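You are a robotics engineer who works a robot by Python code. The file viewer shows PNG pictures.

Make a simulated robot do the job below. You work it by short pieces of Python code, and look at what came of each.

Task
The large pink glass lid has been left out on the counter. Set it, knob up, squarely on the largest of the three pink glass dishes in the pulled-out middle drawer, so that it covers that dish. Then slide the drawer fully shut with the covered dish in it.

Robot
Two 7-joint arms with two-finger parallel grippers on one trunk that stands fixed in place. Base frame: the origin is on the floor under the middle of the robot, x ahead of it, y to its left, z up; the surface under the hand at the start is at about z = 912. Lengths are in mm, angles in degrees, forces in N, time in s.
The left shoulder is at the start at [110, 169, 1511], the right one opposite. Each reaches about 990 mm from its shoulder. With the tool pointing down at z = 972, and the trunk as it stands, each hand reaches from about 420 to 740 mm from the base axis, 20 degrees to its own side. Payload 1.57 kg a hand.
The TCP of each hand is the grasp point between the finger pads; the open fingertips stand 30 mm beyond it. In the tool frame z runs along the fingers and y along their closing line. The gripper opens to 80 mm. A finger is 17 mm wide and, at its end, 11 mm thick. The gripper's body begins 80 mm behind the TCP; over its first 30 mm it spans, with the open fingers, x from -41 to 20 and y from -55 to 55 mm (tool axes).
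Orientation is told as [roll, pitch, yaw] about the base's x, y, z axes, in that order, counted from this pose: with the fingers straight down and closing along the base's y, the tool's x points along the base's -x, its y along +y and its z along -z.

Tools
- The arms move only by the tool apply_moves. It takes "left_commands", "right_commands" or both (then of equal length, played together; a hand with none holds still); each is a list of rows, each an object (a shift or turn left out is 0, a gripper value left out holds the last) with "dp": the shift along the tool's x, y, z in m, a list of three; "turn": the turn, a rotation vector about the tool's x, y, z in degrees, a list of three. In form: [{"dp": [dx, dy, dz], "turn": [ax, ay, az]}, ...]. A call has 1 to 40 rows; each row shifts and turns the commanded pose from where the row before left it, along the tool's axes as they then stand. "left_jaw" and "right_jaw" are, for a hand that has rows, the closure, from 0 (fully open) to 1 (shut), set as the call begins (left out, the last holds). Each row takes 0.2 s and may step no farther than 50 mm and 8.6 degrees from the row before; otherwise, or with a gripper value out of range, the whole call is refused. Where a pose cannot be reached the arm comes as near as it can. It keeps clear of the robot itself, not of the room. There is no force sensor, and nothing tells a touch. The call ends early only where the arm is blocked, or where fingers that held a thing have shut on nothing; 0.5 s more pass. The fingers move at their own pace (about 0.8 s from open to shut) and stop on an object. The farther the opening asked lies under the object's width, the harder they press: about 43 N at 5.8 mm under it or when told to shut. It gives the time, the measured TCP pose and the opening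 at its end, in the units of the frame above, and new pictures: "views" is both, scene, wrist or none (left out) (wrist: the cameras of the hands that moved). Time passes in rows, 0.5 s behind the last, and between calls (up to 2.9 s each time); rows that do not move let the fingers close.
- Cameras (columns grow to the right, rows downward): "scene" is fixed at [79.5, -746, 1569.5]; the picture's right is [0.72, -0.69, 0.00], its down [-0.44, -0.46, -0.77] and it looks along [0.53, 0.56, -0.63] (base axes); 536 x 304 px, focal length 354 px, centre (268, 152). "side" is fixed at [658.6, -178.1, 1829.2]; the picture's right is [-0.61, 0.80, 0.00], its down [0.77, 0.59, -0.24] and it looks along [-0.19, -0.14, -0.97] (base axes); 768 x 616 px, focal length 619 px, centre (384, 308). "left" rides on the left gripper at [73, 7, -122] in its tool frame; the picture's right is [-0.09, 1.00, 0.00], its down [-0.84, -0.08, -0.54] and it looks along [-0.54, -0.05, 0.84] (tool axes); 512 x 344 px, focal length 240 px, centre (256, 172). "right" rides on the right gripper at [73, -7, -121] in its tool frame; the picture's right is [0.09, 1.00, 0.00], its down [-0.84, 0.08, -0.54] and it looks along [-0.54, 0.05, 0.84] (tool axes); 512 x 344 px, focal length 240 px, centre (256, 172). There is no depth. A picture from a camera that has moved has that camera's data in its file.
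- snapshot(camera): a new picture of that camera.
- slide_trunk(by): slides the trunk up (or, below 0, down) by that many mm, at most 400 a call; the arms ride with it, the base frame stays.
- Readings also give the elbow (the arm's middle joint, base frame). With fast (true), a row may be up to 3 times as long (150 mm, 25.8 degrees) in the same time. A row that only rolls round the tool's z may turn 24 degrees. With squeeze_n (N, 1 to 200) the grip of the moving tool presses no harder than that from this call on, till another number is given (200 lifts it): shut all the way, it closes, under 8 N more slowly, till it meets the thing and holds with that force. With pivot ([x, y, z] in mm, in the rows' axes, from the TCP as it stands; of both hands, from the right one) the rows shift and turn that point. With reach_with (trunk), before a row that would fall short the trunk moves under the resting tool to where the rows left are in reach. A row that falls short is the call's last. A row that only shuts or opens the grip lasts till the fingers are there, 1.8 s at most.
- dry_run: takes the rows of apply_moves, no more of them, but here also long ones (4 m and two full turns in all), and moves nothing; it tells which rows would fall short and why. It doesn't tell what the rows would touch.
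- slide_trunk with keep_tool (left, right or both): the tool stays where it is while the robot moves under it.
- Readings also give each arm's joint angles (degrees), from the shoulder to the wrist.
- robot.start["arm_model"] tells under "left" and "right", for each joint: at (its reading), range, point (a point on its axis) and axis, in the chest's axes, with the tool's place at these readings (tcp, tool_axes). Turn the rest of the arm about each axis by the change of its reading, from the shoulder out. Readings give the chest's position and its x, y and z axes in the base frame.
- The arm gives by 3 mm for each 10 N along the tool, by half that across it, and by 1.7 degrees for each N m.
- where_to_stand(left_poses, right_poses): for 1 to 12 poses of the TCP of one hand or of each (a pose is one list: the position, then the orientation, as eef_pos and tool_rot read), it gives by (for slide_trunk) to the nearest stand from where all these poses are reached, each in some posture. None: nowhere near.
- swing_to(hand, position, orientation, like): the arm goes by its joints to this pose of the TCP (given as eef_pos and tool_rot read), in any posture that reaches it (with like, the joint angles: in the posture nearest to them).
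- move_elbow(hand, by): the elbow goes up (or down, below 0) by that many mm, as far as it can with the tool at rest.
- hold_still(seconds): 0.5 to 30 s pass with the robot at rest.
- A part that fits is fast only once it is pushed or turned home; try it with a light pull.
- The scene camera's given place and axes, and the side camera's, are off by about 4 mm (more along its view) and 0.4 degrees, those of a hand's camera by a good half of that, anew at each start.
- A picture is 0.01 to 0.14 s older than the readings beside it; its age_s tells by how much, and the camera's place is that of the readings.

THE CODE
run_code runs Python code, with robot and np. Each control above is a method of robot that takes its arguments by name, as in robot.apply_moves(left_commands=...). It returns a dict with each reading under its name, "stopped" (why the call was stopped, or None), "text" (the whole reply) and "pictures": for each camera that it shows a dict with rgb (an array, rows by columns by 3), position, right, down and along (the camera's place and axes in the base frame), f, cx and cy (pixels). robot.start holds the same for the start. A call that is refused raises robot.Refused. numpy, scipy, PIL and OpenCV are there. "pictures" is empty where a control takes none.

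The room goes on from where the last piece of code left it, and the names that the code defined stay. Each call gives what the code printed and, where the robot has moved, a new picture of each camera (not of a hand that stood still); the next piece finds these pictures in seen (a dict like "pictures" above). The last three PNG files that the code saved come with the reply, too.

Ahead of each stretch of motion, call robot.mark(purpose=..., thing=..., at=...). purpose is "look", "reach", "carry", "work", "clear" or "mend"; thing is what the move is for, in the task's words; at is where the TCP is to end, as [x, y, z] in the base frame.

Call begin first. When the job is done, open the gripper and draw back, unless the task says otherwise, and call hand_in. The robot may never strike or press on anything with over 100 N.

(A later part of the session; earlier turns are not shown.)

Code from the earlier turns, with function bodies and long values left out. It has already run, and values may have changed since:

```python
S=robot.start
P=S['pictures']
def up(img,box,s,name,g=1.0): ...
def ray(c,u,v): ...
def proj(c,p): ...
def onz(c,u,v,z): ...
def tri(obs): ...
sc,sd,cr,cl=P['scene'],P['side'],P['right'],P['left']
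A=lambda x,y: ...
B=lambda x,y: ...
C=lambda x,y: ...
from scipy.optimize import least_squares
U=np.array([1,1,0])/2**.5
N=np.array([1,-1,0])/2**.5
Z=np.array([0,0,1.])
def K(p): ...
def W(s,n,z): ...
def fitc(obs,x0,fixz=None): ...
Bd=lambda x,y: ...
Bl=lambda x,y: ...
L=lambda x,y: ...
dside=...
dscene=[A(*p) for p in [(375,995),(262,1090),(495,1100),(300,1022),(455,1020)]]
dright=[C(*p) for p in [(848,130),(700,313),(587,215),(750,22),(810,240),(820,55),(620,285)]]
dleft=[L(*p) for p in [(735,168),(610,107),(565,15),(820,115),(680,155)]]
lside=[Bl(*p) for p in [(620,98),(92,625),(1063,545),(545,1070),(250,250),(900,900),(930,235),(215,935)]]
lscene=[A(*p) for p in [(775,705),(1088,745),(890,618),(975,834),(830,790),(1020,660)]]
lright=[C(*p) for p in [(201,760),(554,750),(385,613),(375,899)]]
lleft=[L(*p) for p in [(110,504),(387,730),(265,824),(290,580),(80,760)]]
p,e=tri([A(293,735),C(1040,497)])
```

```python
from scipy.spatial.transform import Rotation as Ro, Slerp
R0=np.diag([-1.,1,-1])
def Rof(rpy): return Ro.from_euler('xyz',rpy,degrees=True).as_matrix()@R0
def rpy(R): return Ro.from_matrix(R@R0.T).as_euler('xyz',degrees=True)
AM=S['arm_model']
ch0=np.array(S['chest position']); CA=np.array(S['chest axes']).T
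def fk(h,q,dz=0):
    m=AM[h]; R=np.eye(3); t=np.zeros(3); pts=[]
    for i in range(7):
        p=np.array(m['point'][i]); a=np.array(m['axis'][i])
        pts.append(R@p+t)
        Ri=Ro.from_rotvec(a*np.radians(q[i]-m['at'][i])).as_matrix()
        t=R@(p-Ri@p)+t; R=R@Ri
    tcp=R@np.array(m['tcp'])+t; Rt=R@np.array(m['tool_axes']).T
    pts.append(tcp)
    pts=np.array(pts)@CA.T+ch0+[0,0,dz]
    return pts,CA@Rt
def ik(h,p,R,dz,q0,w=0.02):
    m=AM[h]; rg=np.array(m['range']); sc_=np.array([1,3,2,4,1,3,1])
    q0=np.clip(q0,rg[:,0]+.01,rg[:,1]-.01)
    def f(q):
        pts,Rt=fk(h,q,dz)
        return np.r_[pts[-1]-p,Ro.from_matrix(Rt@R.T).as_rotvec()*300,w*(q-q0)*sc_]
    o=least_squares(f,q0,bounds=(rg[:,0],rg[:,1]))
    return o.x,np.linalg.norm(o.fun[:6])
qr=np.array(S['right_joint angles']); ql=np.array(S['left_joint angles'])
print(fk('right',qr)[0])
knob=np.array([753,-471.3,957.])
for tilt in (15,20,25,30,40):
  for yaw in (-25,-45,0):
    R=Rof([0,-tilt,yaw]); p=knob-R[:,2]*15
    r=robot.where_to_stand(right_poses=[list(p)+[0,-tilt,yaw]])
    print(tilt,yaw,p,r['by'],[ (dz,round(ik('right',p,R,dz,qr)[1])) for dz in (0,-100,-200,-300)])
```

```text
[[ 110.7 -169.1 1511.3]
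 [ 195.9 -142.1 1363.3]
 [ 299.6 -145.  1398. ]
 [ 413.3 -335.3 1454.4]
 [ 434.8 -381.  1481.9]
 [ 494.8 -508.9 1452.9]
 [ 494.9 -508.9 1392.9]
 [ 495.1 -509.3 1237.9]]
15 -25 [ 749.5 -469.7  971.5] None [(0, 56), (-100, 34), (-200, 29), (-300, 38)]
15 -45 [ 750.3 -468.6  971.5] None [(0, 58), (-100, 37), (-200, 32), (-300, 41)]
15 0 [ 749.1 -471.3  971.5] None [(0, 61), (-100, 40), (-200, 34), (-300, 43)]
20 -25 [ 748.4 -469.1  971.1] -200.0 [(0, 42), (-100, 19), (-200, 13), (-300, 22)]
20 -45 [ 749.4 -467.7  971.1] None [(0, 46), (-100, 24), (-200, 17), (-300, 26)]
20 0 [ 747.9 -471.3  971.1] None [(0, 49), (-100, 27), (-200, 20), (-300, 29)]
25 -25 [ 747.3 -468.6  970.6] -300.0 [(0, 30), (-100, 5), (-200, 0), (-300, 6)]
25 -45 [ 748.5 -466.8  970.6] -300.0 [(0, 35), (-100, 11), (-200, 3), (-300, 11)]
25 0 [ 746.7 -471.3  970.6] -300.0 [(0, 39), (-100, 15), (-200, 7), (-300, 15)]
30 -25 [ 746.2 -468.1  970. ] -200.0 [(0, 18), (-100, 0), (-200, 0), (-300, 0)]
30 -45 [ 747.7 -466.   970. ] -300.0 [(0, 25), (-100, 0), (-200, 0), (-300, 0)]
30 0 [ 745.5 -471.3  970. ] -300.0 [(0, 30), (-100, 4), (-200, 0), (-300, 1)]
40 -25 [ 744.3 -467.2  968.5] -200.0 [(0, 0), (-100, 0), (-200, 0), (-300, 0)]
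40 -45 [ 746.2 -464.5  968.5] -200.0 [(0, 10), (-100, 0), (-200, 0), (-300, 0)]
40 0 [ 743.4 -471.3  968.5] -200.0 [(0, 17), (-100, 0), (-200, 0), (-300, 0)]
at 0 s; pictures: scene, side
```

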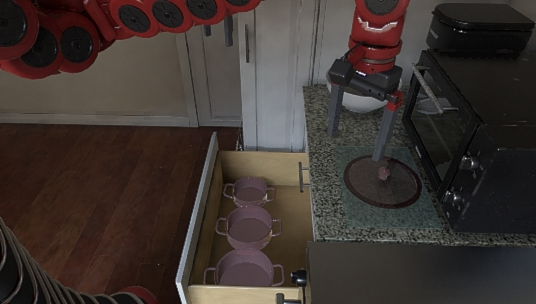

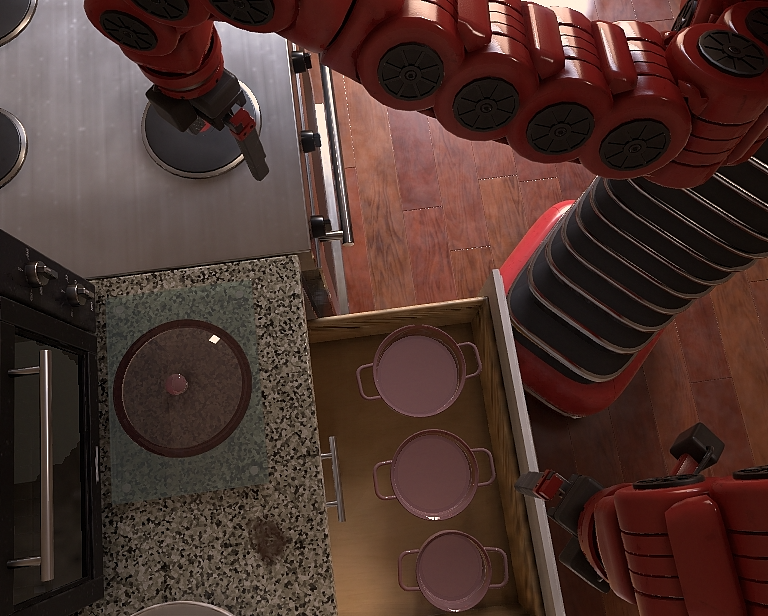

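```python
tilt=27
def pose(k,yaw,tilt=tilt,off=15):
    R=Rof([0,-tilt,yaw]); return np.array(k,float)-R[:,2]*off,R
def path_ik(h,wps,q,n=6,verbose=True):
    for (p0,Ra,d0),(p1,Rb,d1) in zip(wps[:-1],wps[1:]):
        sl=Slerp([0,1],Ro.from_matrix([Ra,Rb])); em=0
        for t in np.linspace(0,1,n+1)[1:]:
            q,e=ik(h,p0+(p1-p0)*t,sl(t).as_matrix(),d0+(d1-d0)*t,q); em=max(e,em)
        pts,_=fk(h,q,d1)
        if verbose: print('q',q,'err',round(em,1),'elbow',K(pts[3]),'wrist',K(pts[5]))
    return q
st=(np.array(S['right_eef_pos'])-[0,0,200],Rof(S['right_tool_rot']),-200)
for yw,dzf in ((-100,-350),(-100,-450),(-115,-400)):
    print(yw,dzf)
    wps=[st,(*pose(knob+[-25,12,55],-25),-200),(*pose(knob,-25),-200),(*pose(knob+[-30,25,45],-30),-200),(*pose(W(185,550,990),-65),-200),(*pose(W(180,495,860),-90),-200),(*pose(W(180,495,860+dzf+200),yw),dzf),(*pose(W(170,492,555),yw),dzf)]
    path_ik('right',wps,qr)
# wall
for p in [(0,122),(0,160),(600,52),(600,88),(1000,8),(1000,38)]: print(K(onz(*Bd(*p),636)))
for p in [(0,320),(380,265),(1045,180)]: print(K(onz(*Bd(*p),455)))
o,d=ray(cl,240+408/8,55/8)
for z in (560,600,640,680): print('handle end',K(onz(cl,240+408/8,55/8,z)))
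for p in [(1238,62),(1256,60),(1425,1095),(1456,1095)]: print('front',K(onz(*B(*p),712)))
```

```text
-100 -350
q [-13.1  31.4  25.8   6.6   3.2 -30.9 -13.3] err 0.0 elbow [ 127.4  551.6 1217. ] wrist [ 154.2  741.5 1216.9]
q [  0.3  28.3  16.7   7.5   6.4 -29.6  -6.5] err 0.0 elbow [ 116.1  582.1 1173.2] wrist [ 163.4  767.6 1161.9]
q [-19.1  31.1  28.5   6.4   1.1 -30.2  -8.3] err 0.0 elbow [ 143.   536.  1212.6] wrist [ 168.6  726.  1206.9]
q [-61.2  37.   36.   -5.3 -51.6 -24.8  71. ] err 103.6 elbow [ 257.1  370.6 1259.3] wrist [ 313.8  511.5 1142.2]
q [-61.7  35.2  36.  -17.  -67.2 -15.3 136.9] err 80.1 elbow [ 267.   365.2 1244.6] wrist [ 258.8  424.5 1062.4]
q [-58.   35.   34.  -16.1 -58.8 -16.7 137.6] err 3.0 elbow [ 268.6  376.5 1097.4] wrist [265.6 435.1 914.9]
q [-43.5  22.2  18.7 -12.3 -22.3 -10.7 127.4] err 0.0 elbow [317.6 378.7 933.3] wrist [255.6 432.1 759.9]
-100 -450
q [-13.1  31.4  25.8   6.6   3.2 -30.9 -13.3] err 0.0 elbow [ 127.4  551.6 1217. ] wrist [ 154.2  741.5 1216.9]
q [  0.3  28.3  16.7   7.5   6.4 -29.6  -6.5] err 0.0 elbow [ 116.1  582.1 1173.2] wrist [ 163.4  767.6 1161.9]
q [-19.1  31.1  28.5   6.4   1.1 -30.2  -8.3] err 0.0 elbow [ 143.   536.  1212.6] wrist [ 168.6  726.  1206.9]
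q [-61.2  37.   36.   -5.3 -51.6 -24.8  71. ] err 103.6 elbow [ 257.1  370.6 1259.3] wrist [ 313.8  511.5 1142.2]
q [-61.7  35.2  36.  -17.  -67.2 -15.3 136.9] err 80.1 elbow [ 267.   365.2 1244.6] wrist [ 258.8  424.5 1062.4]
q [-58.   35.   34.  -16.1 -58.8 -16.7 137.6] err 3.0 elbow [268.6 376.5 997.4] wrist [265.6 435.1 814.9]
q [-54.2  28.9  29.8 -15.3 -42.2 -12.5 130.8] err 0.0 elbow [300.5 374.6 937.2] wrist [255.6 432.1 759.9]
-115 -400
q [-13.1  31.4  25.8   6.6   3.2 -30.9 -13.3] err 0.0 elbow [ 127.4  551.6 1217. ] wrist [ 154.2  741.5 1216.9]
q [  0.3  28.3  16.7   7.5   6.4 -29.6  -6.5] err 0.0 elbow [ 116.1  582.1 1173.2] wrist [ 163.4  767.6 1161.9]
q [-19.1  31.1  28.5   6.4   1.1 -30.2  -8.3] err 0.0 elbow [ 143.   536.  1212.6] wrist [ 168.6  726.  1206.9]
q [-61.2  37.   36.   -5.3 -51.6 -24.8  71. ] err 103.6 elbow [ 257.1  370.6 1259.3] wrist [ 313.8  511.5 1142.2]
q [-61.7  35.2  36.  -17.  -67.2 -15.3 136.9] err 80.1 elbow [ 267.   365.2 1244.6] wrist [ 258.8  424.5 1062.4]
q [-52.3  34.3  31.2 -14.  -45.4 -19.4 137.2] err 0.0 elbow [ 270.4  394.4 1045.2] wrist [278.2 459.3 864.9]
q [-45.6  25.5  24.3 -12.  -21.  -15.1 128.2] err 0.0 elbow [304.5 398.2 939. ] wrist [268.2 456.3 759.9]
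[ 54.7 640.7 636. ]
[ 64.3 641.9 636. ]
[ 57.  491.2 636. ]
[ 66.1 492.6 636. ]
[ 59.3 391.1 636. ]
[ 66.8 392.3 636. ]
[ 68.4 654.9 455. ]
[ 67.1 546.6 455. ]
[ 68.1 356.3 455. ]
handle end [423.6 291.5 560. ]
handle end [420.6 295.6 600. ]
handle end [417.6 299.6 640. ]
handle end [414.7 303.6 680. ]
front [ 25.9 342.5 712. ]
front [ 26.2 331.  712. ]
front [626.8 344.7 712. ]
front [629.1 327.8 712. ]
at 0 s; pictures: none, as the robot has not moved
```

```python
tilt=28
seeds=[np.array([-40,35,34,0,-20,-28,40.]),np.array([-55,34,33,-14,-50,-18,110.])]
for dz in (-130,-200):
  for yaw in (-25,-60):
    print('dz',dz,'yaw',yaw)
    for z in (985,920,860,800):
        print(z,[ (s,round(min(ik('right',*pose(W(s,550,z),yaw,tilt),dz,q0)[1] for q0 in seeds))) for s in (170,230,290,350,410,470)])
```

```text
dz -130 yaw -25
985 [(170, 84), (230, 62), (290, 35), (350, 5), (410, 0), (470, 0)]
920 [(170, 43), (230, 31), (290, 4), (350, 0), (410, 0), (470, 0)]
860 [(170, 4), (230, 0), (290, 0), (350, 0), (410, 0), (470, 0)]
800 [(170, 0), (230, 0), (290, 0), (350, 0), (410, 0), (470, 0)]
dz -130 yaw -60
985 [(170, 56), (230, 31), (290, 2), (350, 0), (410, 0), (470, 0)]
920 [(170, 28), (230, 0), (290, 0), (350, 0), (410, 0), (470, 0)]
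860 [(170, 0), (230, 0), (290, 0), (350, 0), (410, 0), (470, 7)]
800 [(170, 0), (230, 0), (290, 0), (350, 0), (410, 0), (470, 25)]
dz -200 yaw -25
985 [(170, 135), (230, 91), (290, 69), (350, 46), (410, 0), (470, 0)]
920 [(170, 87), (230, 65), (290, 39), (350, 9), (410, 0), (470, 0)]
860 [(170, 50), (230, 36), (290, 8), (350, 0), (410, 0), (470, 0)]
800 [(170, 12), (230, 0), (290, 0), (350, 0), (410, 0), (470, 0)]
dz -200 yaw -60
985 [(170, 86), (230, 65), (290, 47), (350, 7), (410, 0), (470, 0)]
920 [(170, 59), (230, 34), (290, 5), (350, 0), (410, 0), (470, 0)]
860 [(170, 33), (230, 1), (290, 0), (350, 0), (410, 0), (470, 0)]
800 [(170, 0), (230, 0), (290, 0), (350, 0), (410, 0), (470, 4)]
at 0 s; pictures: none, as the robot has not moved
```

```python
print('head',tri([(cl,36.75,177.75),(sc,384.25,171.75),Bl(533,557),C(378,803)]))
print('base',tri([(cl,42.75,173),(sc,383,176.7),Bl(558,547),C(377,785)]))
print('door floor',K(onz(cl,405,170,0)),K(onz(cl,512,95,0)),K(onz(sc,200,127,0)),K(onz(sc,0,122,0)))
# tall cabinet's front edge: vertical line from two views
for z in (300,600,900): print(K(onz(sc,243,130,z)),K(onz(*C(1200,775),z)),K(onz(cl,440,205,z)))
tilt=30
for dz in (-130,):
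    dzf=-350
    st=(np.array(S['right_eef_pos'])+[0,0,dz],Rof(S['right_tool_rot']),dz)
    po=lambda k,y,d,t=30,off=18:(*pose(k,y,t,off),d)
    wps=[st,po(knob+[-30,14,60],-25,dz),po(knob,-25,dz),po(knob+[-15,15,40],-28,dz),po(W(250,700,995),-45,dz),po(W(300,560,990),-70,dz),po(W(270,520,930),-85,dz),po(W(230,500,860),-100,dz),po(W(230,500,860+dzf-dz),-100,dzf),po(W(170,492,555),-100,dzf),
      po(W(260,450,750),-85,dzf),po(W(400,310,750),-50,dzf,30,30),po(W(480,300,685),-45,dzf,30,30),po(W(480,697,685),-45,dzf,35,30)]
    path_ik('right',wps,qr)
    print()
    wps=wps[:-3]+[po(W(340,330,750),-55,dzf,25,30),po(W(360,300,685),-45,dzf,25,30),po(W(360,697,685),-45,dzf,45,30)]
    path_ik('right',wps,qr)
```

```text
head (array([ 752.2, -470.7,  958.7]), [array([0.6, 0.6]), array([0.1, 0.2]), array([ 1.8, -1. ]), array([-0.5,  0.6])])
base (array([ 750.8, -471.4,  943.3]), [array([-0.5,  0.6]), array([0.1, 0.1]), array([1.9, 0.6]), array([-0.7,  0. ])])
door floor [1684.   395.9    0. ] [1700.8 -261.7    0. ] [1729.5   14.3    0. ] [ 1761.5 -1554.7     0. ]
[1283.2  391.4  300. ] [1326.8  280.   300. ] [1762.8  394.5  300. ]
[868.6 436.8 600. ] [931.3 389.9 600. ] [1367.5  388.3  600. ]
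[454.  482.3 900. ] [535.7 499.9 900. ] [972.1 382.  900. ]
q [-19.   29.3  31.    4.2  10.8 -25.7 -17.4] err 0.0 elbow [ 125.8  539.6 1261.9] wrist [ 148.   725.1 1218.8]
q [ -3.2  25.8  19.7   6.1  12.6 -24.9  -8.5] err 0.0 elbow [ 115.4  576.1 1207.5] wrist [ 159.3  756.3 1158.8]
q [-15.2  28.   27.3   4.7  10.2 -25.2  -9.8] err 0.0 elbow [ 133.9  549.5 1244.5] wrist [ 165.1  733.1 1198.8]
q [-46.9  35.4  36.   -4.1 -30.4 -17.4  29.8] err 0.0 elbow [ 212.5  438.7 1316.8] wrist [ 250.   583.5 1196.8]
q [-68.5  35.8  36.   -6.2 -49.1 -21.9  84.9] err 0.0 elbow [ 282.3  328.5 1319.9] wrist [ 349.3  454.4 1191.8]
q [-69.6  30.8  35.7  -7.  -36.3 -21.4  99.9] err 0.0 elbow [ 301.9  313.4 1277.2] wrist [ 344.9  430.8 1131.8]
q [-64.4  25.4  32.4  -7.5 -19.5 -20.3 110.2] err 0.0 elbow [ 313.3  326.1 1220.4] wrist [ 325.5  433.2 1061.8]
q [-64.4  25.4  32.4  -7.5 -19.5 -20.3 110.2] err 0.0 elbow [ 313.3  326.1 1000.4] wrist [325.5 433.2 841.8]
q [-58.6  19.5  28.2  -9.1  -4.7 -14.4 108.2] err 0.0 elbow [305.9 342.7 925.1] wrist [265.5 425.2 756.8]
q [-64.7  37.   27.8 -17.  -59.8 -19.4 140.7] err 4.1 elbow [ 308.2  307.3 1129.9] wrist [338.4 361.7 948.6]
q [-81.1  36.2  20.4 -15.2 -52.  -19.4 126.4] err 4.4 elbow [ 339.4  145.5 1135. ] wrist [410.7 187.9 962.2]
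q [-71.8  30.   12.1  -7.5 -33.3 -21.8 108.3] err 0.0 elbow [ 372.4  131.  1048.9] wrist [480.  177.5 897.2]
q [-21.8  23.2   3.1   8.2 -27.6 -27.3  59.4] err 29.5 elbow [312.2 412.9 932.2] wrist [449.4 540.  889.6]

q [-19.   29.3  31.    4.2  10.8 -25.7 -17.4] err 0.0 elbow [ 125.8  539.6 1261.9] wrist [ 148.   725.1 1218.8]
q [ -3.2  25.8  19.7   6.1  12.6 -24.9  -8.5] err 0.0 elbow [ 115.4  576.1 1207.5] wrist [ 159.3  756.3 1158.8]
q [-15.2  28.   27.3   4.7  10.2 -25.2  -9.8] err 0.0 elbow [ 133.9  549.5 1244.5] wrist [ 165.1  733.1 1198.8]
q [-46.9  35.4  36.   -4.1 -30.4 -17.4  29.8] err 0.0 elbow [ 212.5  438.7 1316.8] wrist [ 250.   583.5 1196.8]
q [-68.5  35.8  36.   -6.2 -49.1 -21.9  84.9] err 0.0 elbow [ 282.3  328.5 1319.9] wrist [ 349.3  454.4 1191.8]
q [-69.6  30.8  35.7  -7.  -36.3 -21.4  99.9] err 0.0 elbow [ 301.9  313.4 1277.2] wrist [ 344.9  430.8 1131.8]
q [-64.4  25.4  32.4  -7.5 -19.5 -20.3 110.2] err 0.0 elbow [ 313.3  326.1 1220.4] wrist [ 325.5  433.2 1061.8]
q [-64.4  25.4  32.4  -7.5 -19.5 -20.3 110.2] err 0.0 elbow [ 313.3  326.1 1000.4] wrist [325.5 433.2 841.8]
q [-58.6  19.5  28.2  -9.1  -4.7 -14.4 108.2] err 0.0 elbow [305.9 342.7 925.1] wrist [265.5 425.2 756.8]
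q [-64.7  37.   27.8 -17.  -59.8 -19.4 140.7] err 4.1 elbow [ 308.2  307.3 1129.9] wrist [338.4 361.7 948.6]
q [-80.7  37.   25.1 -17.  -56.3 -17.9 130.1] err 23.2 elbow [ 330.4  186.5 1136.1] wrist [378.9 226.8 955. ]
q [-91.5  33.3  29.4 -16.2 -57.4 -13.3 126.1] err 16.0 elbow [ 330.7  136.2 1086.7] wrist [360.  196.4 907. ]
q [-33.1  26.9  10.7  -8.5 -62.9 -12.7 106.2] err 0.0 elbow [331.1 395.8 998. ] wrist [360.  523.7 858.2]
at 0 s; pictures: none, as the robot has not moved
```

```python
from scipy.interpolate import PchipInterpolator, CubicSpline
last=S
def cur(h): return np.array(last[h+'_eef_pos'],float),Rof(last[h+'_tool_rot'])
def traj(wps,n=None,vmax=40,wmax=7,ease=True):
    ps=np.array([w[0] for w in wps]); Rs=Ro.from_matrix([w[1] for w in wps])
    ang=np.degrees((Rs[1:]*Rs[:-1].inv()).magnitude())
    seg=np.maximum(np.linalg.norm(np.diff(ps,axis=0),axis=1)/vmax,ang/wmax)+1e-6
    T=np.r_[0,np.cumsum(seg)]
    f=PchipInterpolator(T,ps); sl=Slerp(T,Rs)
    if n is None: n=int(np.ceil(T[-1]))+(2 if ease else 0)
    v=np.ones(n)
    if ease and n>=4: v[0]=v[-1]=1/3; v[1]=v[-2]=2/3
    ts=np.clip(np.cumsum(v)/v.sum()*T[-1],0,T[-1])
    return [(f(t),sl(t).as_matrix()) for t in ts]
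def rows(start,poses):
    p,R=start; out=[]
    for p1,R1 in poses:
        out.append({'dp':[float(x) for x in R.T@(p1-p)/1000],'turn':[float(x) for x in Ro.from_matrix(R.T@R1).as_rotvec(degrees=True)]})
        p,R=p1,R1
    return out
def mx(r): return len(r),max(np.linalg.norm(x['dp'])*1000 for x in r),max(np.linalg.norm(x['turn']) for x in r)
knob=np.array([752.5,-471,958.5])
robot.mark(purpose='reach',thing='the large pink glass lid, by its knob',at=[float(x) for x in pose(knob,-25,30,18)[0]])
last=robot.slide_trunk(by=-130); print(last['text'])
pre=pose(knob+[-36,17,62],-25,30,18)
rr=rows(cur('right'),traj([cur('right'),pre,pose(knob,-25,30,18),pose(knob+[-15,15,40],-28,30,18),pose(W(250,700,995),-45,30,18),pose(W(310,560,990),-70,30,18),pose(W(275,520,930),-85,30,18),pose(W(230,500,860),-100,30,18)]))
print(mx(rr)); print(robot.dry_run(right_commands=rr)['text'])
sh=np.array([110,169,0.]); pl,Rl=cur('left')
lw=[(pl,Rl)]
for a in (12,25,38,50):
    Rz=Ro.from_euler('z',a,degrees=True).as_matrix(); d=pl-sh; d[:2]*=1+0.04*min(1,a/25)
    lw.append((sh+Rz@d,Rz@Rl))
print([K(w[0]) for w in lw])
lr=rows(cur('left'),traj(lw)); print(mx(lr)); print(robot.dry_run(left_commands=lr)['text'])
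```

```text
time: 2.1
left_eef_pos: [593.8, -13.1, 1109.8]
left_tool_rot: [0.2, 0.1, 0.0]
left_width: 79.9
left_joint angles: [38.0, 37.0, -36.0, 5.9, 22.8, -39.5, 44.0]
left_elbow: [453.2, 124.9, 1330.5]
right_eef_pos: [497.3, -510.2, 1103.9]
right_tool_rot: [0.0, 0.1, 0.0]
right_width: 80.0
right_joint angles: [-17.6, 36.8, 36.4, 5.9, -22.0, -39.4, -64.9]
right_elbow: [411.8, -336.8, 1324.8]
trunk travel left (down, up): [-694.0, 196.0]
chest position: [4.8, -0.7, 1295.1]
chest axes: [[1.0, 0.0, -0.0029], [0.0, 1.0, 0.0007], [0.0029, -0.0007, 1.0]]
(23, np.float64(49.35999074218163), np.float64(6.893879173386257))
right hand would fall short: row 15, 16, 17, 18, 19 (row 15: joint 3, 6 at its end (1 is at the shoulder); short by 36.0 mm and 5.0 degrees; another posture of the arm reaches the last pose; with reach_with the robot looks for a place from which the rows are in reach)
[array([ 410.6,  429.1, 1109.8]), array([ 509.7,  382.5, 1109.8]), array([ 605.3,  308.3, 1109.8]), array([ 673.6,  207.6, 1109.8]), array([ 715. ,  103.1, 1109.8])]
(14, np.float64(39.167835966547095), np.float64(4.241247764153045))
every row is in reach
at 2 s; pictures: scene, right, left, side
```

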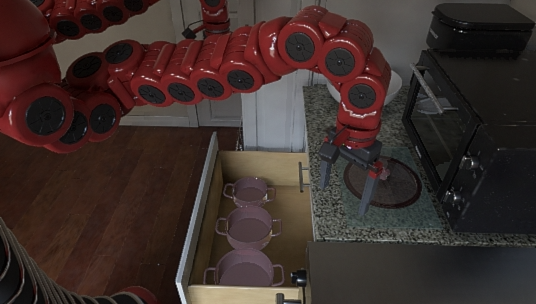

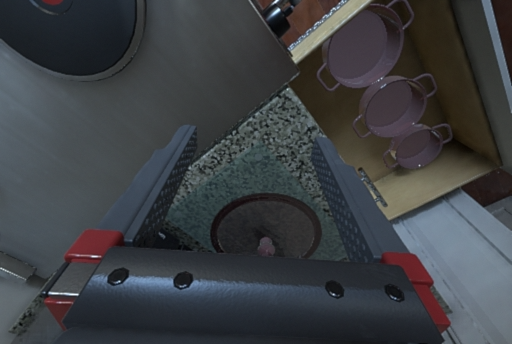

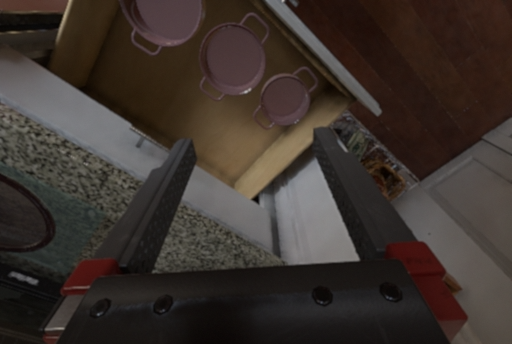

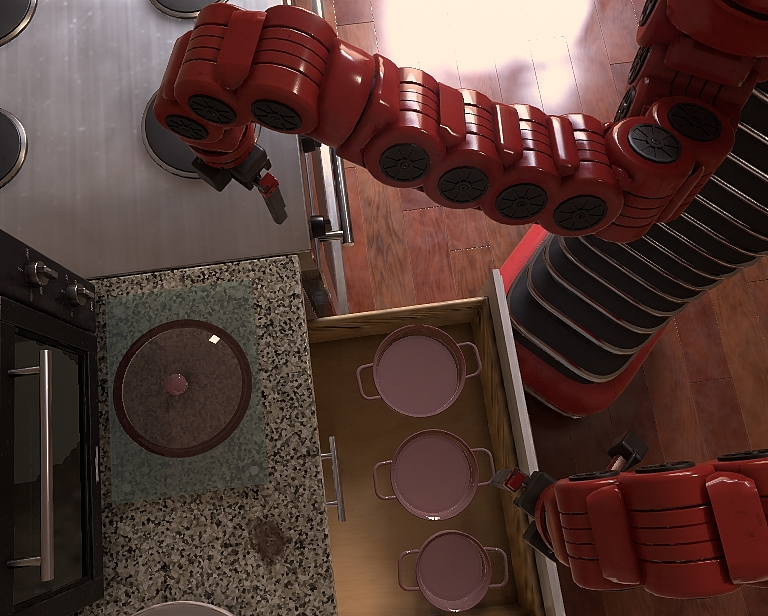

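```python
P1=dict(seen)
for t in (30,35):
  for nm,ws in {'a':[(290,715,990,-50),(370,560,985,-80),(340,520,920,-90),(260,500,840,-100)],
              'b':[(320,720,990,-45),(420,560,985,-65),(380,520,910,-80),(280,500,830,-100)],
              'c':[(350,720,990,-40),(470,560,985,-55),(420,520,900,-65),(300,500,820,-90)]}.items():
    w=[cur('right'),pose(knob+[-36,17,62],-25,t,18),pose(knob,-25,t,18),pose(knob+[-15,15,35],-28,t,18)]+[pose(W(*a[:3]),a[3],t,18) for a in ws]
    rr=rows(cur('right'),traj(w))
    print(t,nm,mx(rr)[0],robot.dry_run(right_commands=rr)['text'])
```

```text
30 a 24 right hand would fall short: row 16, 17, 18, 19, 20, 21, 22, 23, 24 (row 16: the arm would meet the other arm; short by 36.0 mm and 5.0 degrees; another posture of the arm reaches the last pose; with reach_with the robot looks for a place from which the rows are in reach)
30 b 26 right hand would fall short: row 16, 17, 18, 19, 20, 21, 22 (row 16: the arm would meet the other arm; short by 11.0 mm and 1.0 degrees; another posture of the arm reaches the last pose; with reach_with the robot looks for a place from which the rows are in reach)
30 c 27 right hand would fall short: row 16, 17, 18, 19, 20, 21, 22, 23, 24, 25, 26, 27 (row 16: the arm would meet the other arm; short by 12.0 mm and 1.0 degrees; another posture of the arm reaches the last pose; with reach_with the robot looks for a place from which the rows are in reach)
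35 a 25 right hand would fall short: row 2, 3, 4, 5, 6, 7, 8, 9, 11, 12, 13, 14, 15, 16, 17, 18, 19, 20, 21, 22, 23 (row 2: joint 2, 3, 6 at its end (1 is at the shoulder); short by 29.0 mm and 5.0 degrees; another posture of the arm reaches the last pose; with reach_with the robot looks for a place from which the rows are in reach)
35 b 26 right hand would fall short: row 2, 3, 4, 5, 6, 7, 8, 16, 17, 18, 19, 20, 21, 22, 23, 24, 25, 26 (row 2: joint 2, 3, 6 at its end (1 is at the shoulder); short by 30.0 mm and 5.0 degrees; another posture of the arm reaches the last pose; with reach_with the robot looks for a place from which the rows are in reach)
35 c 28 right hand would fall short: row 2, 3, 4, 5, 6, 7, 8, 17, 18, 19, 20, 21, 22, 23, 24, 25, 26, 27, 28 (row 2: joint 2, 3, 6 at its end (1 is at the shoulder); short by 29.0 mm and 5.0 degrees; another posture of the arm reaches the last pose; with reach_with the robot looks for a place from which the rows are in reach)
at 2 s; pictures: scene, side
```

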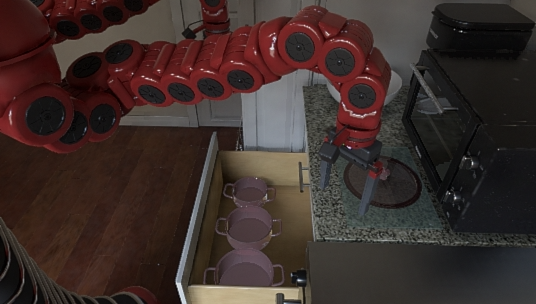

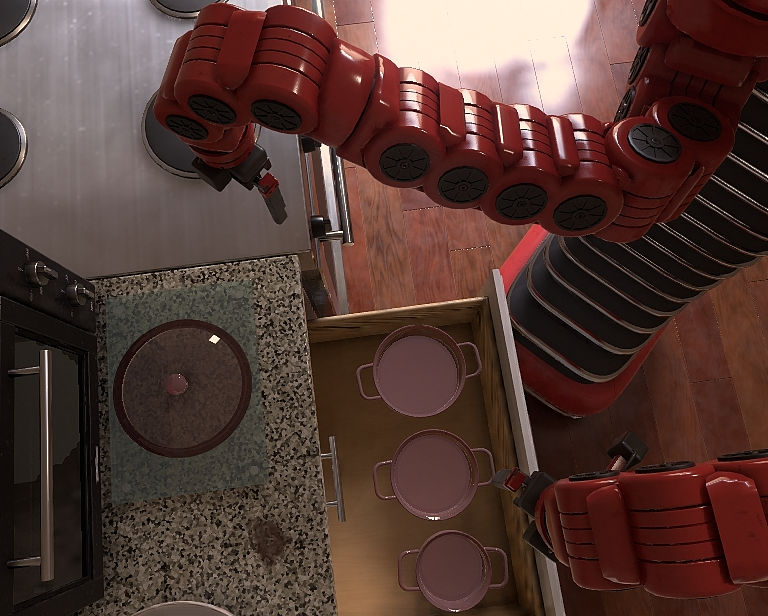

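```python
n=15
p0,Ra=cur('right')
mid=(p0+(pre[0]-p0)*0.4, Slerp([0,1],Ro.from_matrix([Ra,pre[1]]))(0.3).as_matrix())
rr=rows(cur('right'),traj([cur('right'),mid,pre],n)); lr=rows(cur('left'),traj(lw,n))
d=robot.dry_run(right_commands=rr,left_commands=lr)['text']; print(mx(rr),mx(lr),d)
if 'every row' in d:
    last=robot.apply_moves(right_commands=rr,left_commands=lr,right_jaw=0.25); print(last['text']); print(pre[0])
    c=robot.snapshot(camera='right')['pictures']['right']; c2=c
    up(c['rgb'],(140,40,380,270),5,'a.png',0.6)
    print(proj(c,knob))
```

```text
(15, np.float64(19.438981918615433), np.float64(3.3334726464626643)) (15, np.float64(36.17951509700113), np.float64(3.9149979361412757)) every row is in reach
time: 6.4
left_eef_pos: [575.0, 434.4, 1109.1]
left_tool_rot: [0.0, 0.4, 50.0]
left_width: 79.9
left_joint angles: [80.9, 36.0, -31.8, 5.5, 18.6, -39.7, 40.7]
left_elbow: [382.8, 403.0, 1325.7]
right_eef_pos: [708.3, -450.4, 1038.0]
right_tool_rot: [0.0, -30.1, -24.8]
right_width: 60.0
right_joint angles: [-19.7, 22.8, 33.7, 10.8, 28.0, -30.8, -7.0]
right_elbow: [433.7, -299.1, 1192.3]
left joints allow a turn about the tool's z of: [210.0, -130.0]
right joints allow a turn about the tool's z of: [180.0, -170.0]
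trunk travel left (down, up): [-694.0, 196.0]
chest position: [3.4, 0.1, 1295.3]
chest axes: [[1.0, 0.0, -0.0029], [0.0, 1.0, -0.0005], [0.0029, 0.0005, 1.0]]
[ 708.3 -450.2 1036.1]
[254.4 112.1]
at 6 s; pictures: scene, right, left, side, a.png
```

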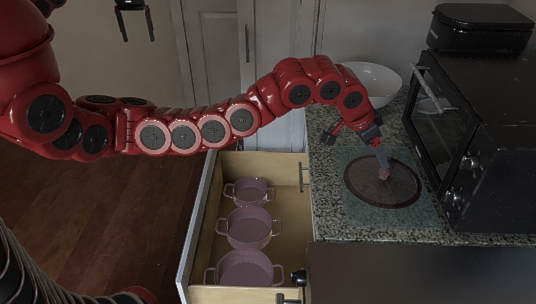

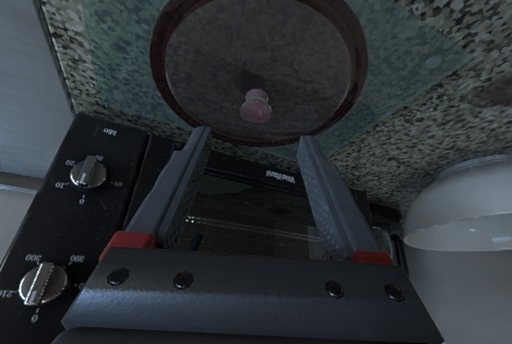

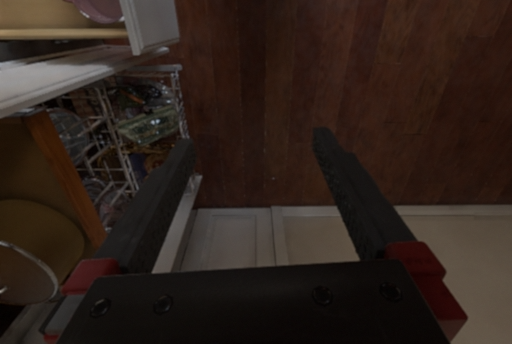

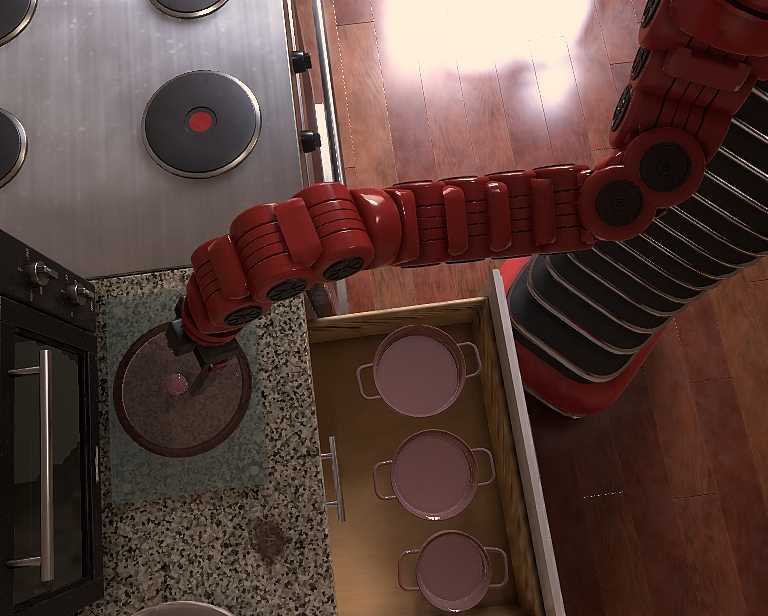

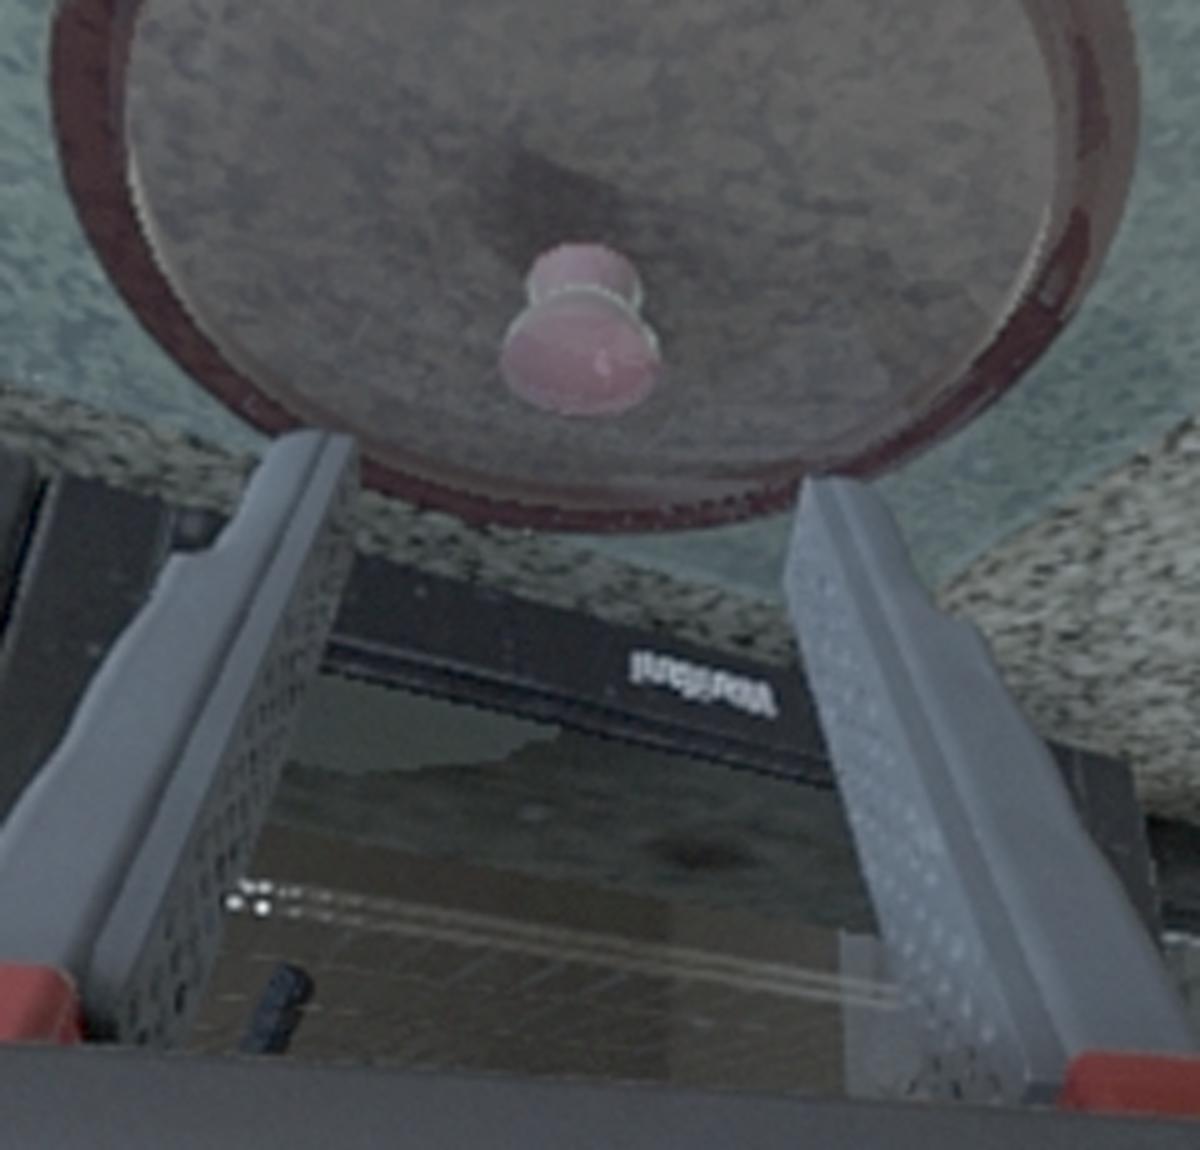

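```python
D=lambda x,y:(c2,140+x/5,40+y/5)
p,R=cur('right')
for t in ([8.5,-30,30],[-8.5,-30,30],[8.5,30,30],[-8.5,30,30]): print(t,(proj(c2,p+R@t)-[140,40])*5)
l2=[D(*a) for a in [(48,80),(95,260),(200,385),(440,517),(600,535),(760,513),(950,425),(1080,290),(1140,90)]]+[(c2,170,0.5),(c2,343,0.5)]
print(fitc(l2,[750,-470,920,100],924)); print(fitc(l2+lright,[750,-470,920,100])); print(fitc(l2+lright+lleft+lside+lscene,[750,-470,920,100]))
hd=[D(581,358),(cl,36.75,177.75),(sc,384.25,171.75),Bl(533,557),C(378,803)]
print('head',tri(hd+[hd[0]]*8))
bs=[D(584,288),(cl,42.75,173),(sc,383,176.7),Bl(558,547),C(377,785)]
print('base',tri(bs+[bs[0]]*8))
for z in (954,957,960): print(fitc([D(501,358),D(661,362),D(582,418),D(525,400),D(635,403)],[750,-470,z,15],z))
for z in (937,940,943): print(fitc([D(527,285),D(642,290),D(584,242),D(545,254),D(625,256)],[750,-470,z,15],z))
```

```text
[8.5, -30, 30] [356.4 419.5]
[-8.5, -30, 30] [357.4 532.3]
[8.5, 30, 30] [796.1 457.5]
[-8.5, 30, 30] [773.9 566.4]
(array([ 758.7, -472.3,  921.2,  102.9]), array([-0.9,  0.3,  0. ,  1.6,  0.9, -0. , -1. , -0.8,  0.2, -0. ,  0.6]))
(array([ 751.2, -469.2,  932.2,   98.3]), array([-0.9,  0.3,  0.1,  1.7,  0.9,  0.1, -0.9, -0.7,  0.2, -0.2,  0.5,
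       -0.2, -0.4,  1.2, -0.5]))
(array([ 753.7, -470.6,  929.8,   99.7]), array([-1.2, -0.2, -0.3,  1.4,  0.7, -0.1, -0.9, -0.5,  0.8, -0. ,  1.5,
       -1.4,  0.1,  1. , -0.9,  1.3, -1.3, -1.1, -0.4, -0.1,  0.6,  1.4,
       -0.7,  0.3,  1.4, -2.7, -1.4,  1.2, -0.3, -0.7,  0.8, -0.6, -0.3,
       -0.9]))
head (array([ 752.7, -469.7,  958.2]), [array([-0.4,  0.1]), array([1.4, 0.6]), array([-0.2,  0.1]), array([ 2.2, -0.3]), array([-0.1,  0.6]), array([-0.4,  0.1]), array([-0.4,  0.1]), array([-0.4,  0.1]), array([-0.4,  0.1]), array([-0.4,  0.1]), array([-0.4,  0.1]), array([-0.4,  0.1]), array([-0.4,  0.1])])
base (array([ 751.4, -469.8,  942.3]), [array([-0.7,  0.3]), array([0.9, 0.5]), array([-0.5, -0. ]), array([2.8, 1.7]), array([0., 0.]), array([-0.7,  0.3]), array([-0.7,  0.3]), array([-0.7,  0.3]), array([-0.7,  0.3]), array([-0.7,  0.3]), array([-0.7,  0.3]), array([-0.7,  0.3]), array([-0.7,  0.3])])
(array([ 759.1, -472. ,  954. ,   15.3]), array([-0.1,  0.1,  0.2,  0.1, -0.3]))
(array([ 755.9, -470.7,  957. ,   15. ]), array([-0.1,  0.1,  0.2,  0.1, -0.3]))
(array([ 752.7, -469.4,  960. ,   14.7]), array([-0.1,  0.1,  0.2,  0.1, -0.3]))
(array([ 756. , -470.8,  937. ,   11.2]), array([ 0.1, -0. ,  0.1, -0.2, -0. ]))
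(array([ 753.1, -469.6,  940. ,   11. ]), array([ 0.1, -0. ,  0.1, -0.2, -0. ]))
(array([ 750.3, -468.5,  943. ,   10.8]), array([ 0.1, -0. ,  0.1, -0.2, -0. ]))
at 6 s; pictures: none, as the robot has not moved
```

```python
knob=np.array([752.7,-469.7,959.])
g=pose(knob,-25,30,17.5)
rr=rows(cur('right'),traj([cur('right'),g],6))
last=robot.apply_moves(right_commands=rr); print(last['right_eef_pos'],last['right_tool_rot'],g[0],last['stopped'])
c3=robot.snapshot(camera='right')['pictures']['right']
up(c3['rgb'],(140,40,380,270),5,'a.png',0.6); print((proj(c3,knob)-[140,40])*5)
err=np.array(last['right_eef_pos'])-g[0]
if np.linalg.norm(err)<2.5:
    last=robot.apply_moves(right_commands=[{}],right_jaw=1,squeeze_n=35); print(last['text'])
    c4=robot.snapshot(camera='right')['pictures']['right']; gr=cur('right')
    up(c4['rgb'],(0,0,512,280),3,'b.png',0.6)
```

```text
[744.0, -463.8, 973.4] [-0.1, -29.9, -25.1] [ 744.8 -466.   974.2] None
[578.5 554.2]
time: 10.1
left_eef_pos: [575.1, 434.3, 1109.6]
left_tool_rot: [0.0, 0.4, 50.0]
left_width: 79.9
left_joint angles: [80.8, 36.0, -31.7, 5.6, 18.7, -39.7, 40.8]
left_elbow: [382.8, 403.0, 1325.7]
right_eef_pos: [744.0, -463.9, 973.9]
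right_tool_rot: [-0.3, -29.8, -25.0]
right_width: 28.5
right_joint angles: [-8.6, 24.8, 23.6, 6.8, 16.5, -25.5, -9.0]
right_elbow: [465.1, -305.1, 1176.8]
right joints allow a turn about the tool's z of: [180.0, -170.0]
trunk travel left (down, up): [-694.0, 196.0]
chest position: [3.4, 2.2, 1294.3]
chest axes: [[1.0, 0.0, -0.0029], [0.0, 1.0, -0.0005], [0.0029, 0.0005, 1.0]]
at 10 s; pictures: scene, right, side, a.png, b.png
```

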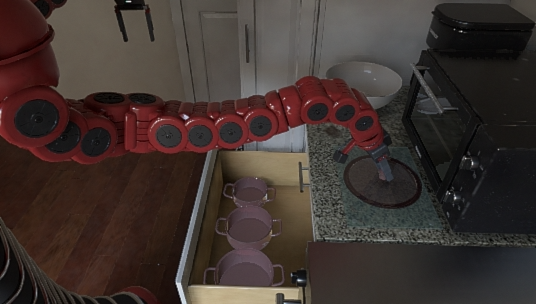

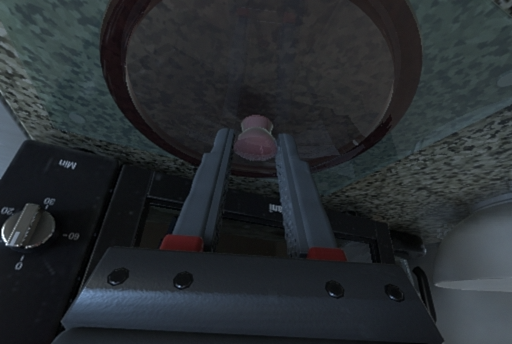

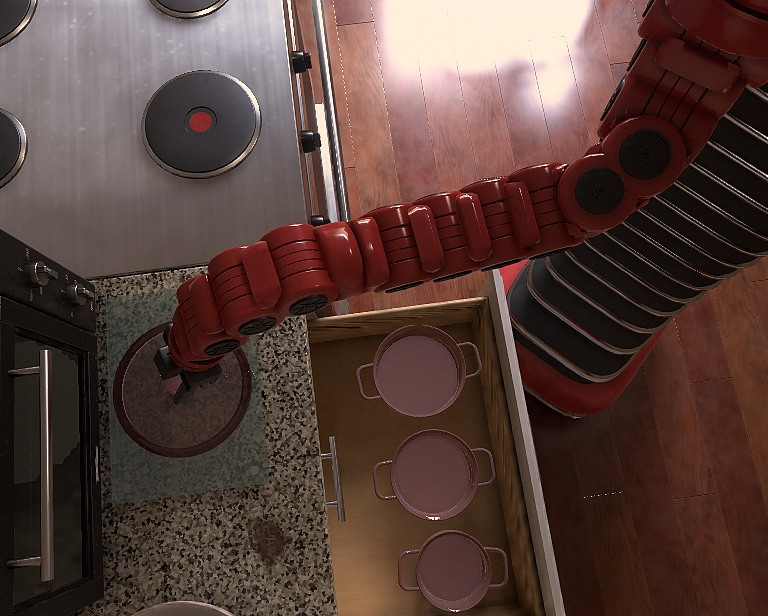

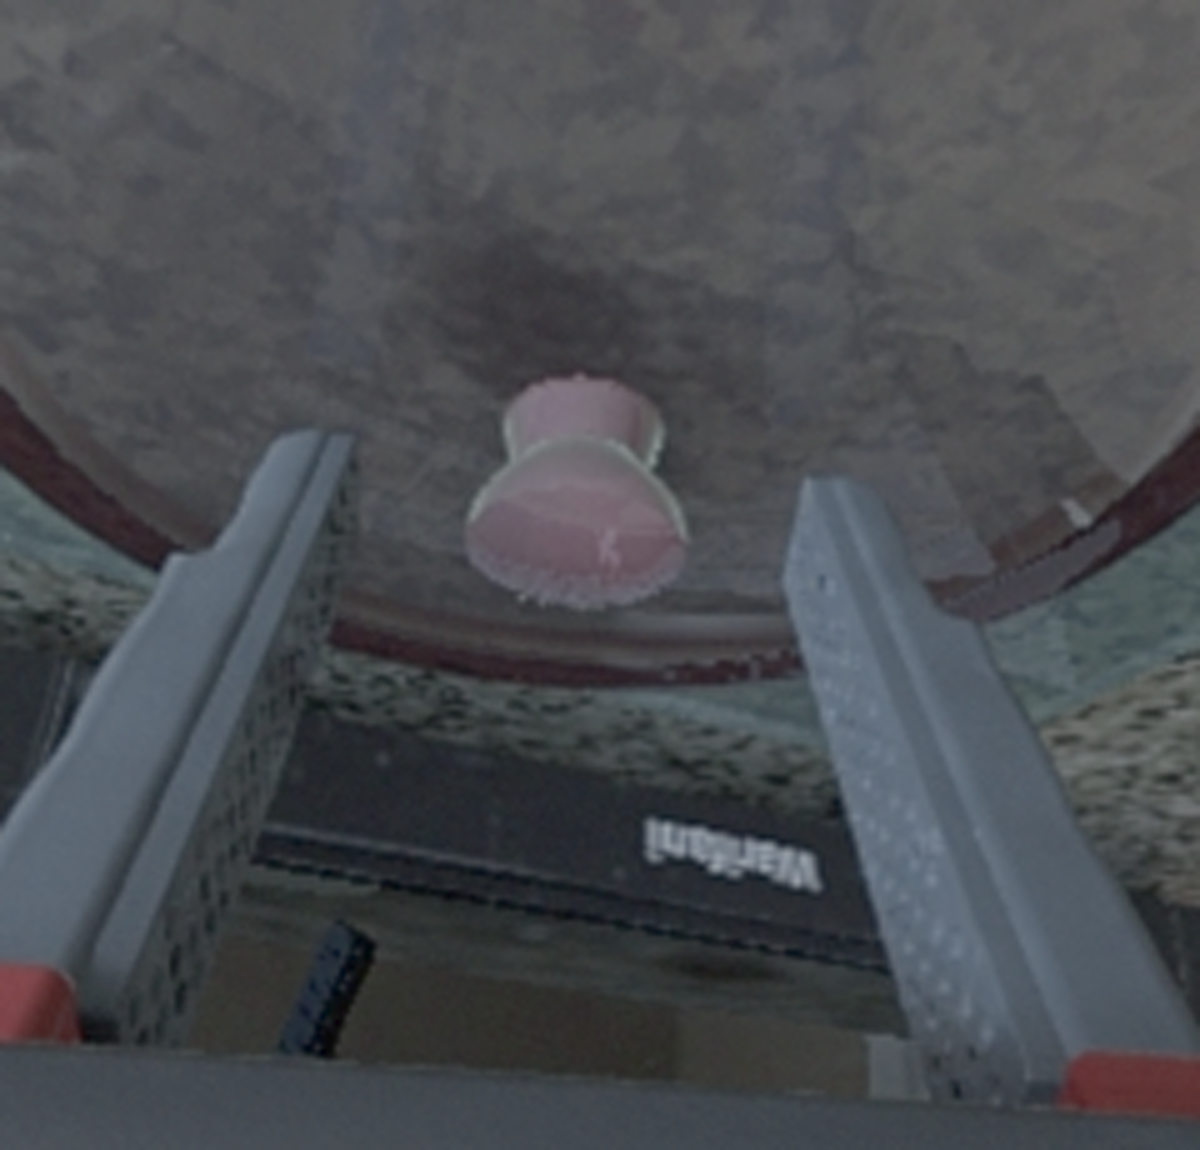

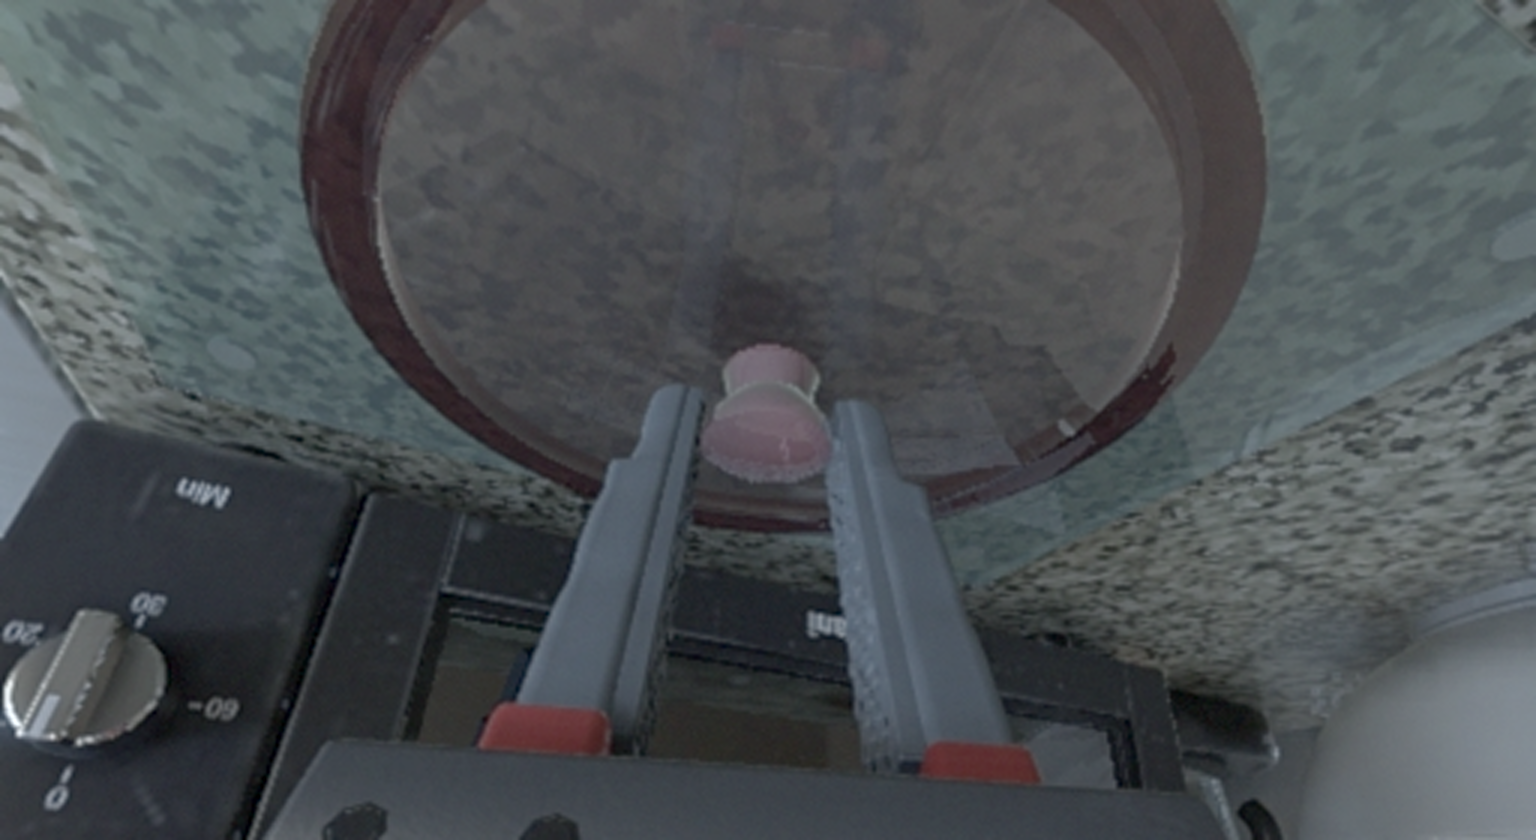

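```python
cands={'0':[(260,705,995,-48),(320,555,990,-75),(285,520,920,-90),(230,500,840,-100)],
       'a':[(290,715,995,-50),(370,555,990,-80),(330,520,920,-90),(250,500,840,-100)],
       'a2':[(280,715,995,-55),(345,555,990,-90),(300,520,920,-100),(220,500,830,-105)],
       'b':[(320,720,995,-45),(420,555,990,-65),(380,520,910,-80),(280,500,830,-100)]}
plans={}
for nm,ws in cands.items():
    w=[cur('right'),pose(knob+[-8,8,32],-26,30,17.5)]+[pose(W(*a[:3]),a[3],30,17.5) for a in ws]
    rr=rows(cur('right'),traj(w,vmax=30,wmax=6)); plans[nm]=rr
    print(nm,mx(rr),robot.dry_run(right_commands=rr)['text'])
```

```text
0 (20, np.float64(38.13728298715982), np.float64(5.327883132699627)) right hand would fall short: row 13 (row 13: joint 3, 6 at its end (1 is at the shoulder); short by 4.0 mm and 2.0 degrees; another posture of the arm reaches the last pose; with reach_with the robot looks for a place from which the rows are in reach)
a (22, np.float64(37.146084720903616), np.float64(4.856529469417074)) right hand would fall short: row 18, 19, 20, 21, 22 (row 18: joint 3, 6 at its end (1 is at the shoulder); short by 25.0 mm and 2.0 degrees; another posture of the arm reaches the last pose; with reach_with the robot looks for a place from which the rows are in reach)
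a2 (22, np.float64(36.53103884902229), np.float64(5.8170252577276855)) right hand would fall short: row 17, 18, 19, 20, 21, 22 (row 17: joint 3, 6 at its end (1 is at the shoulder); short by 30.0 mm and 3.0 degrees; another posture of the arm reaches the last pose; with reach_with the robot looks for a place from which the rows are in reach)
b (24, np.float64(37.40897947992229), np.float64(4.540807911736737)) every row is in reach
at 10 s; pictures: scene, side
```

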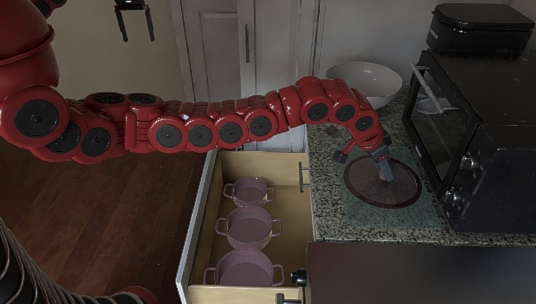

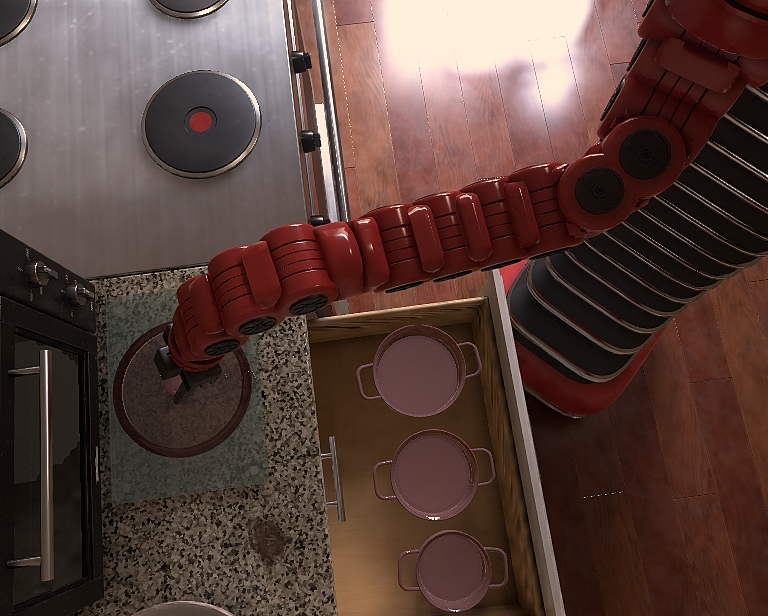

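```python
for s1,y1,s2,y2,yf,zf in [(340,-70,295,-85,-105,850),(340,-65,295,-80,-105,830),(360,-65,310,-80,-105,840),(380,-65,330,-80,-105,830)]:
    ws=[(275,710,995,-45),(s1,555,990,y1),(s2,520,920,y2),(200,497,zf,yf)]
    w=[cur('right'),pose(knob+[-8,8,32],-26,30,17.5)]+[pose(W(*a[:3]),a[3],30,17.5) for a in ws]
    tr=traj(w,vmax=30,wmax=6); plans[(s1,y1)]=rows(cur('right'),tr)
    rr=rows(cur('right'),tr+traj([tr[-1],pose(W(170,492,zf-85),yf,30,17.5)],5))
    print(s1,y1,mx(rr),robot.dry_run(right_commands=rr)['text'])
```

```text
340 -70 (27, np.float64(36.39989777162661), np.float64(4.844069826182232)) every row is in reach
340 -65 (27, np.float64(37.345314678193134), np.float64(5.60133689961321)) every row is in reach
360 -65 (28, np.float64(36.78931041426974), np.float64(5.286581748724087)) every row is in reach
380 -65 (29, np.float64(37.435499988260155), np.float64(4.730490785447603)) every row is in reach
at 10 s; pictures: scene, side
```

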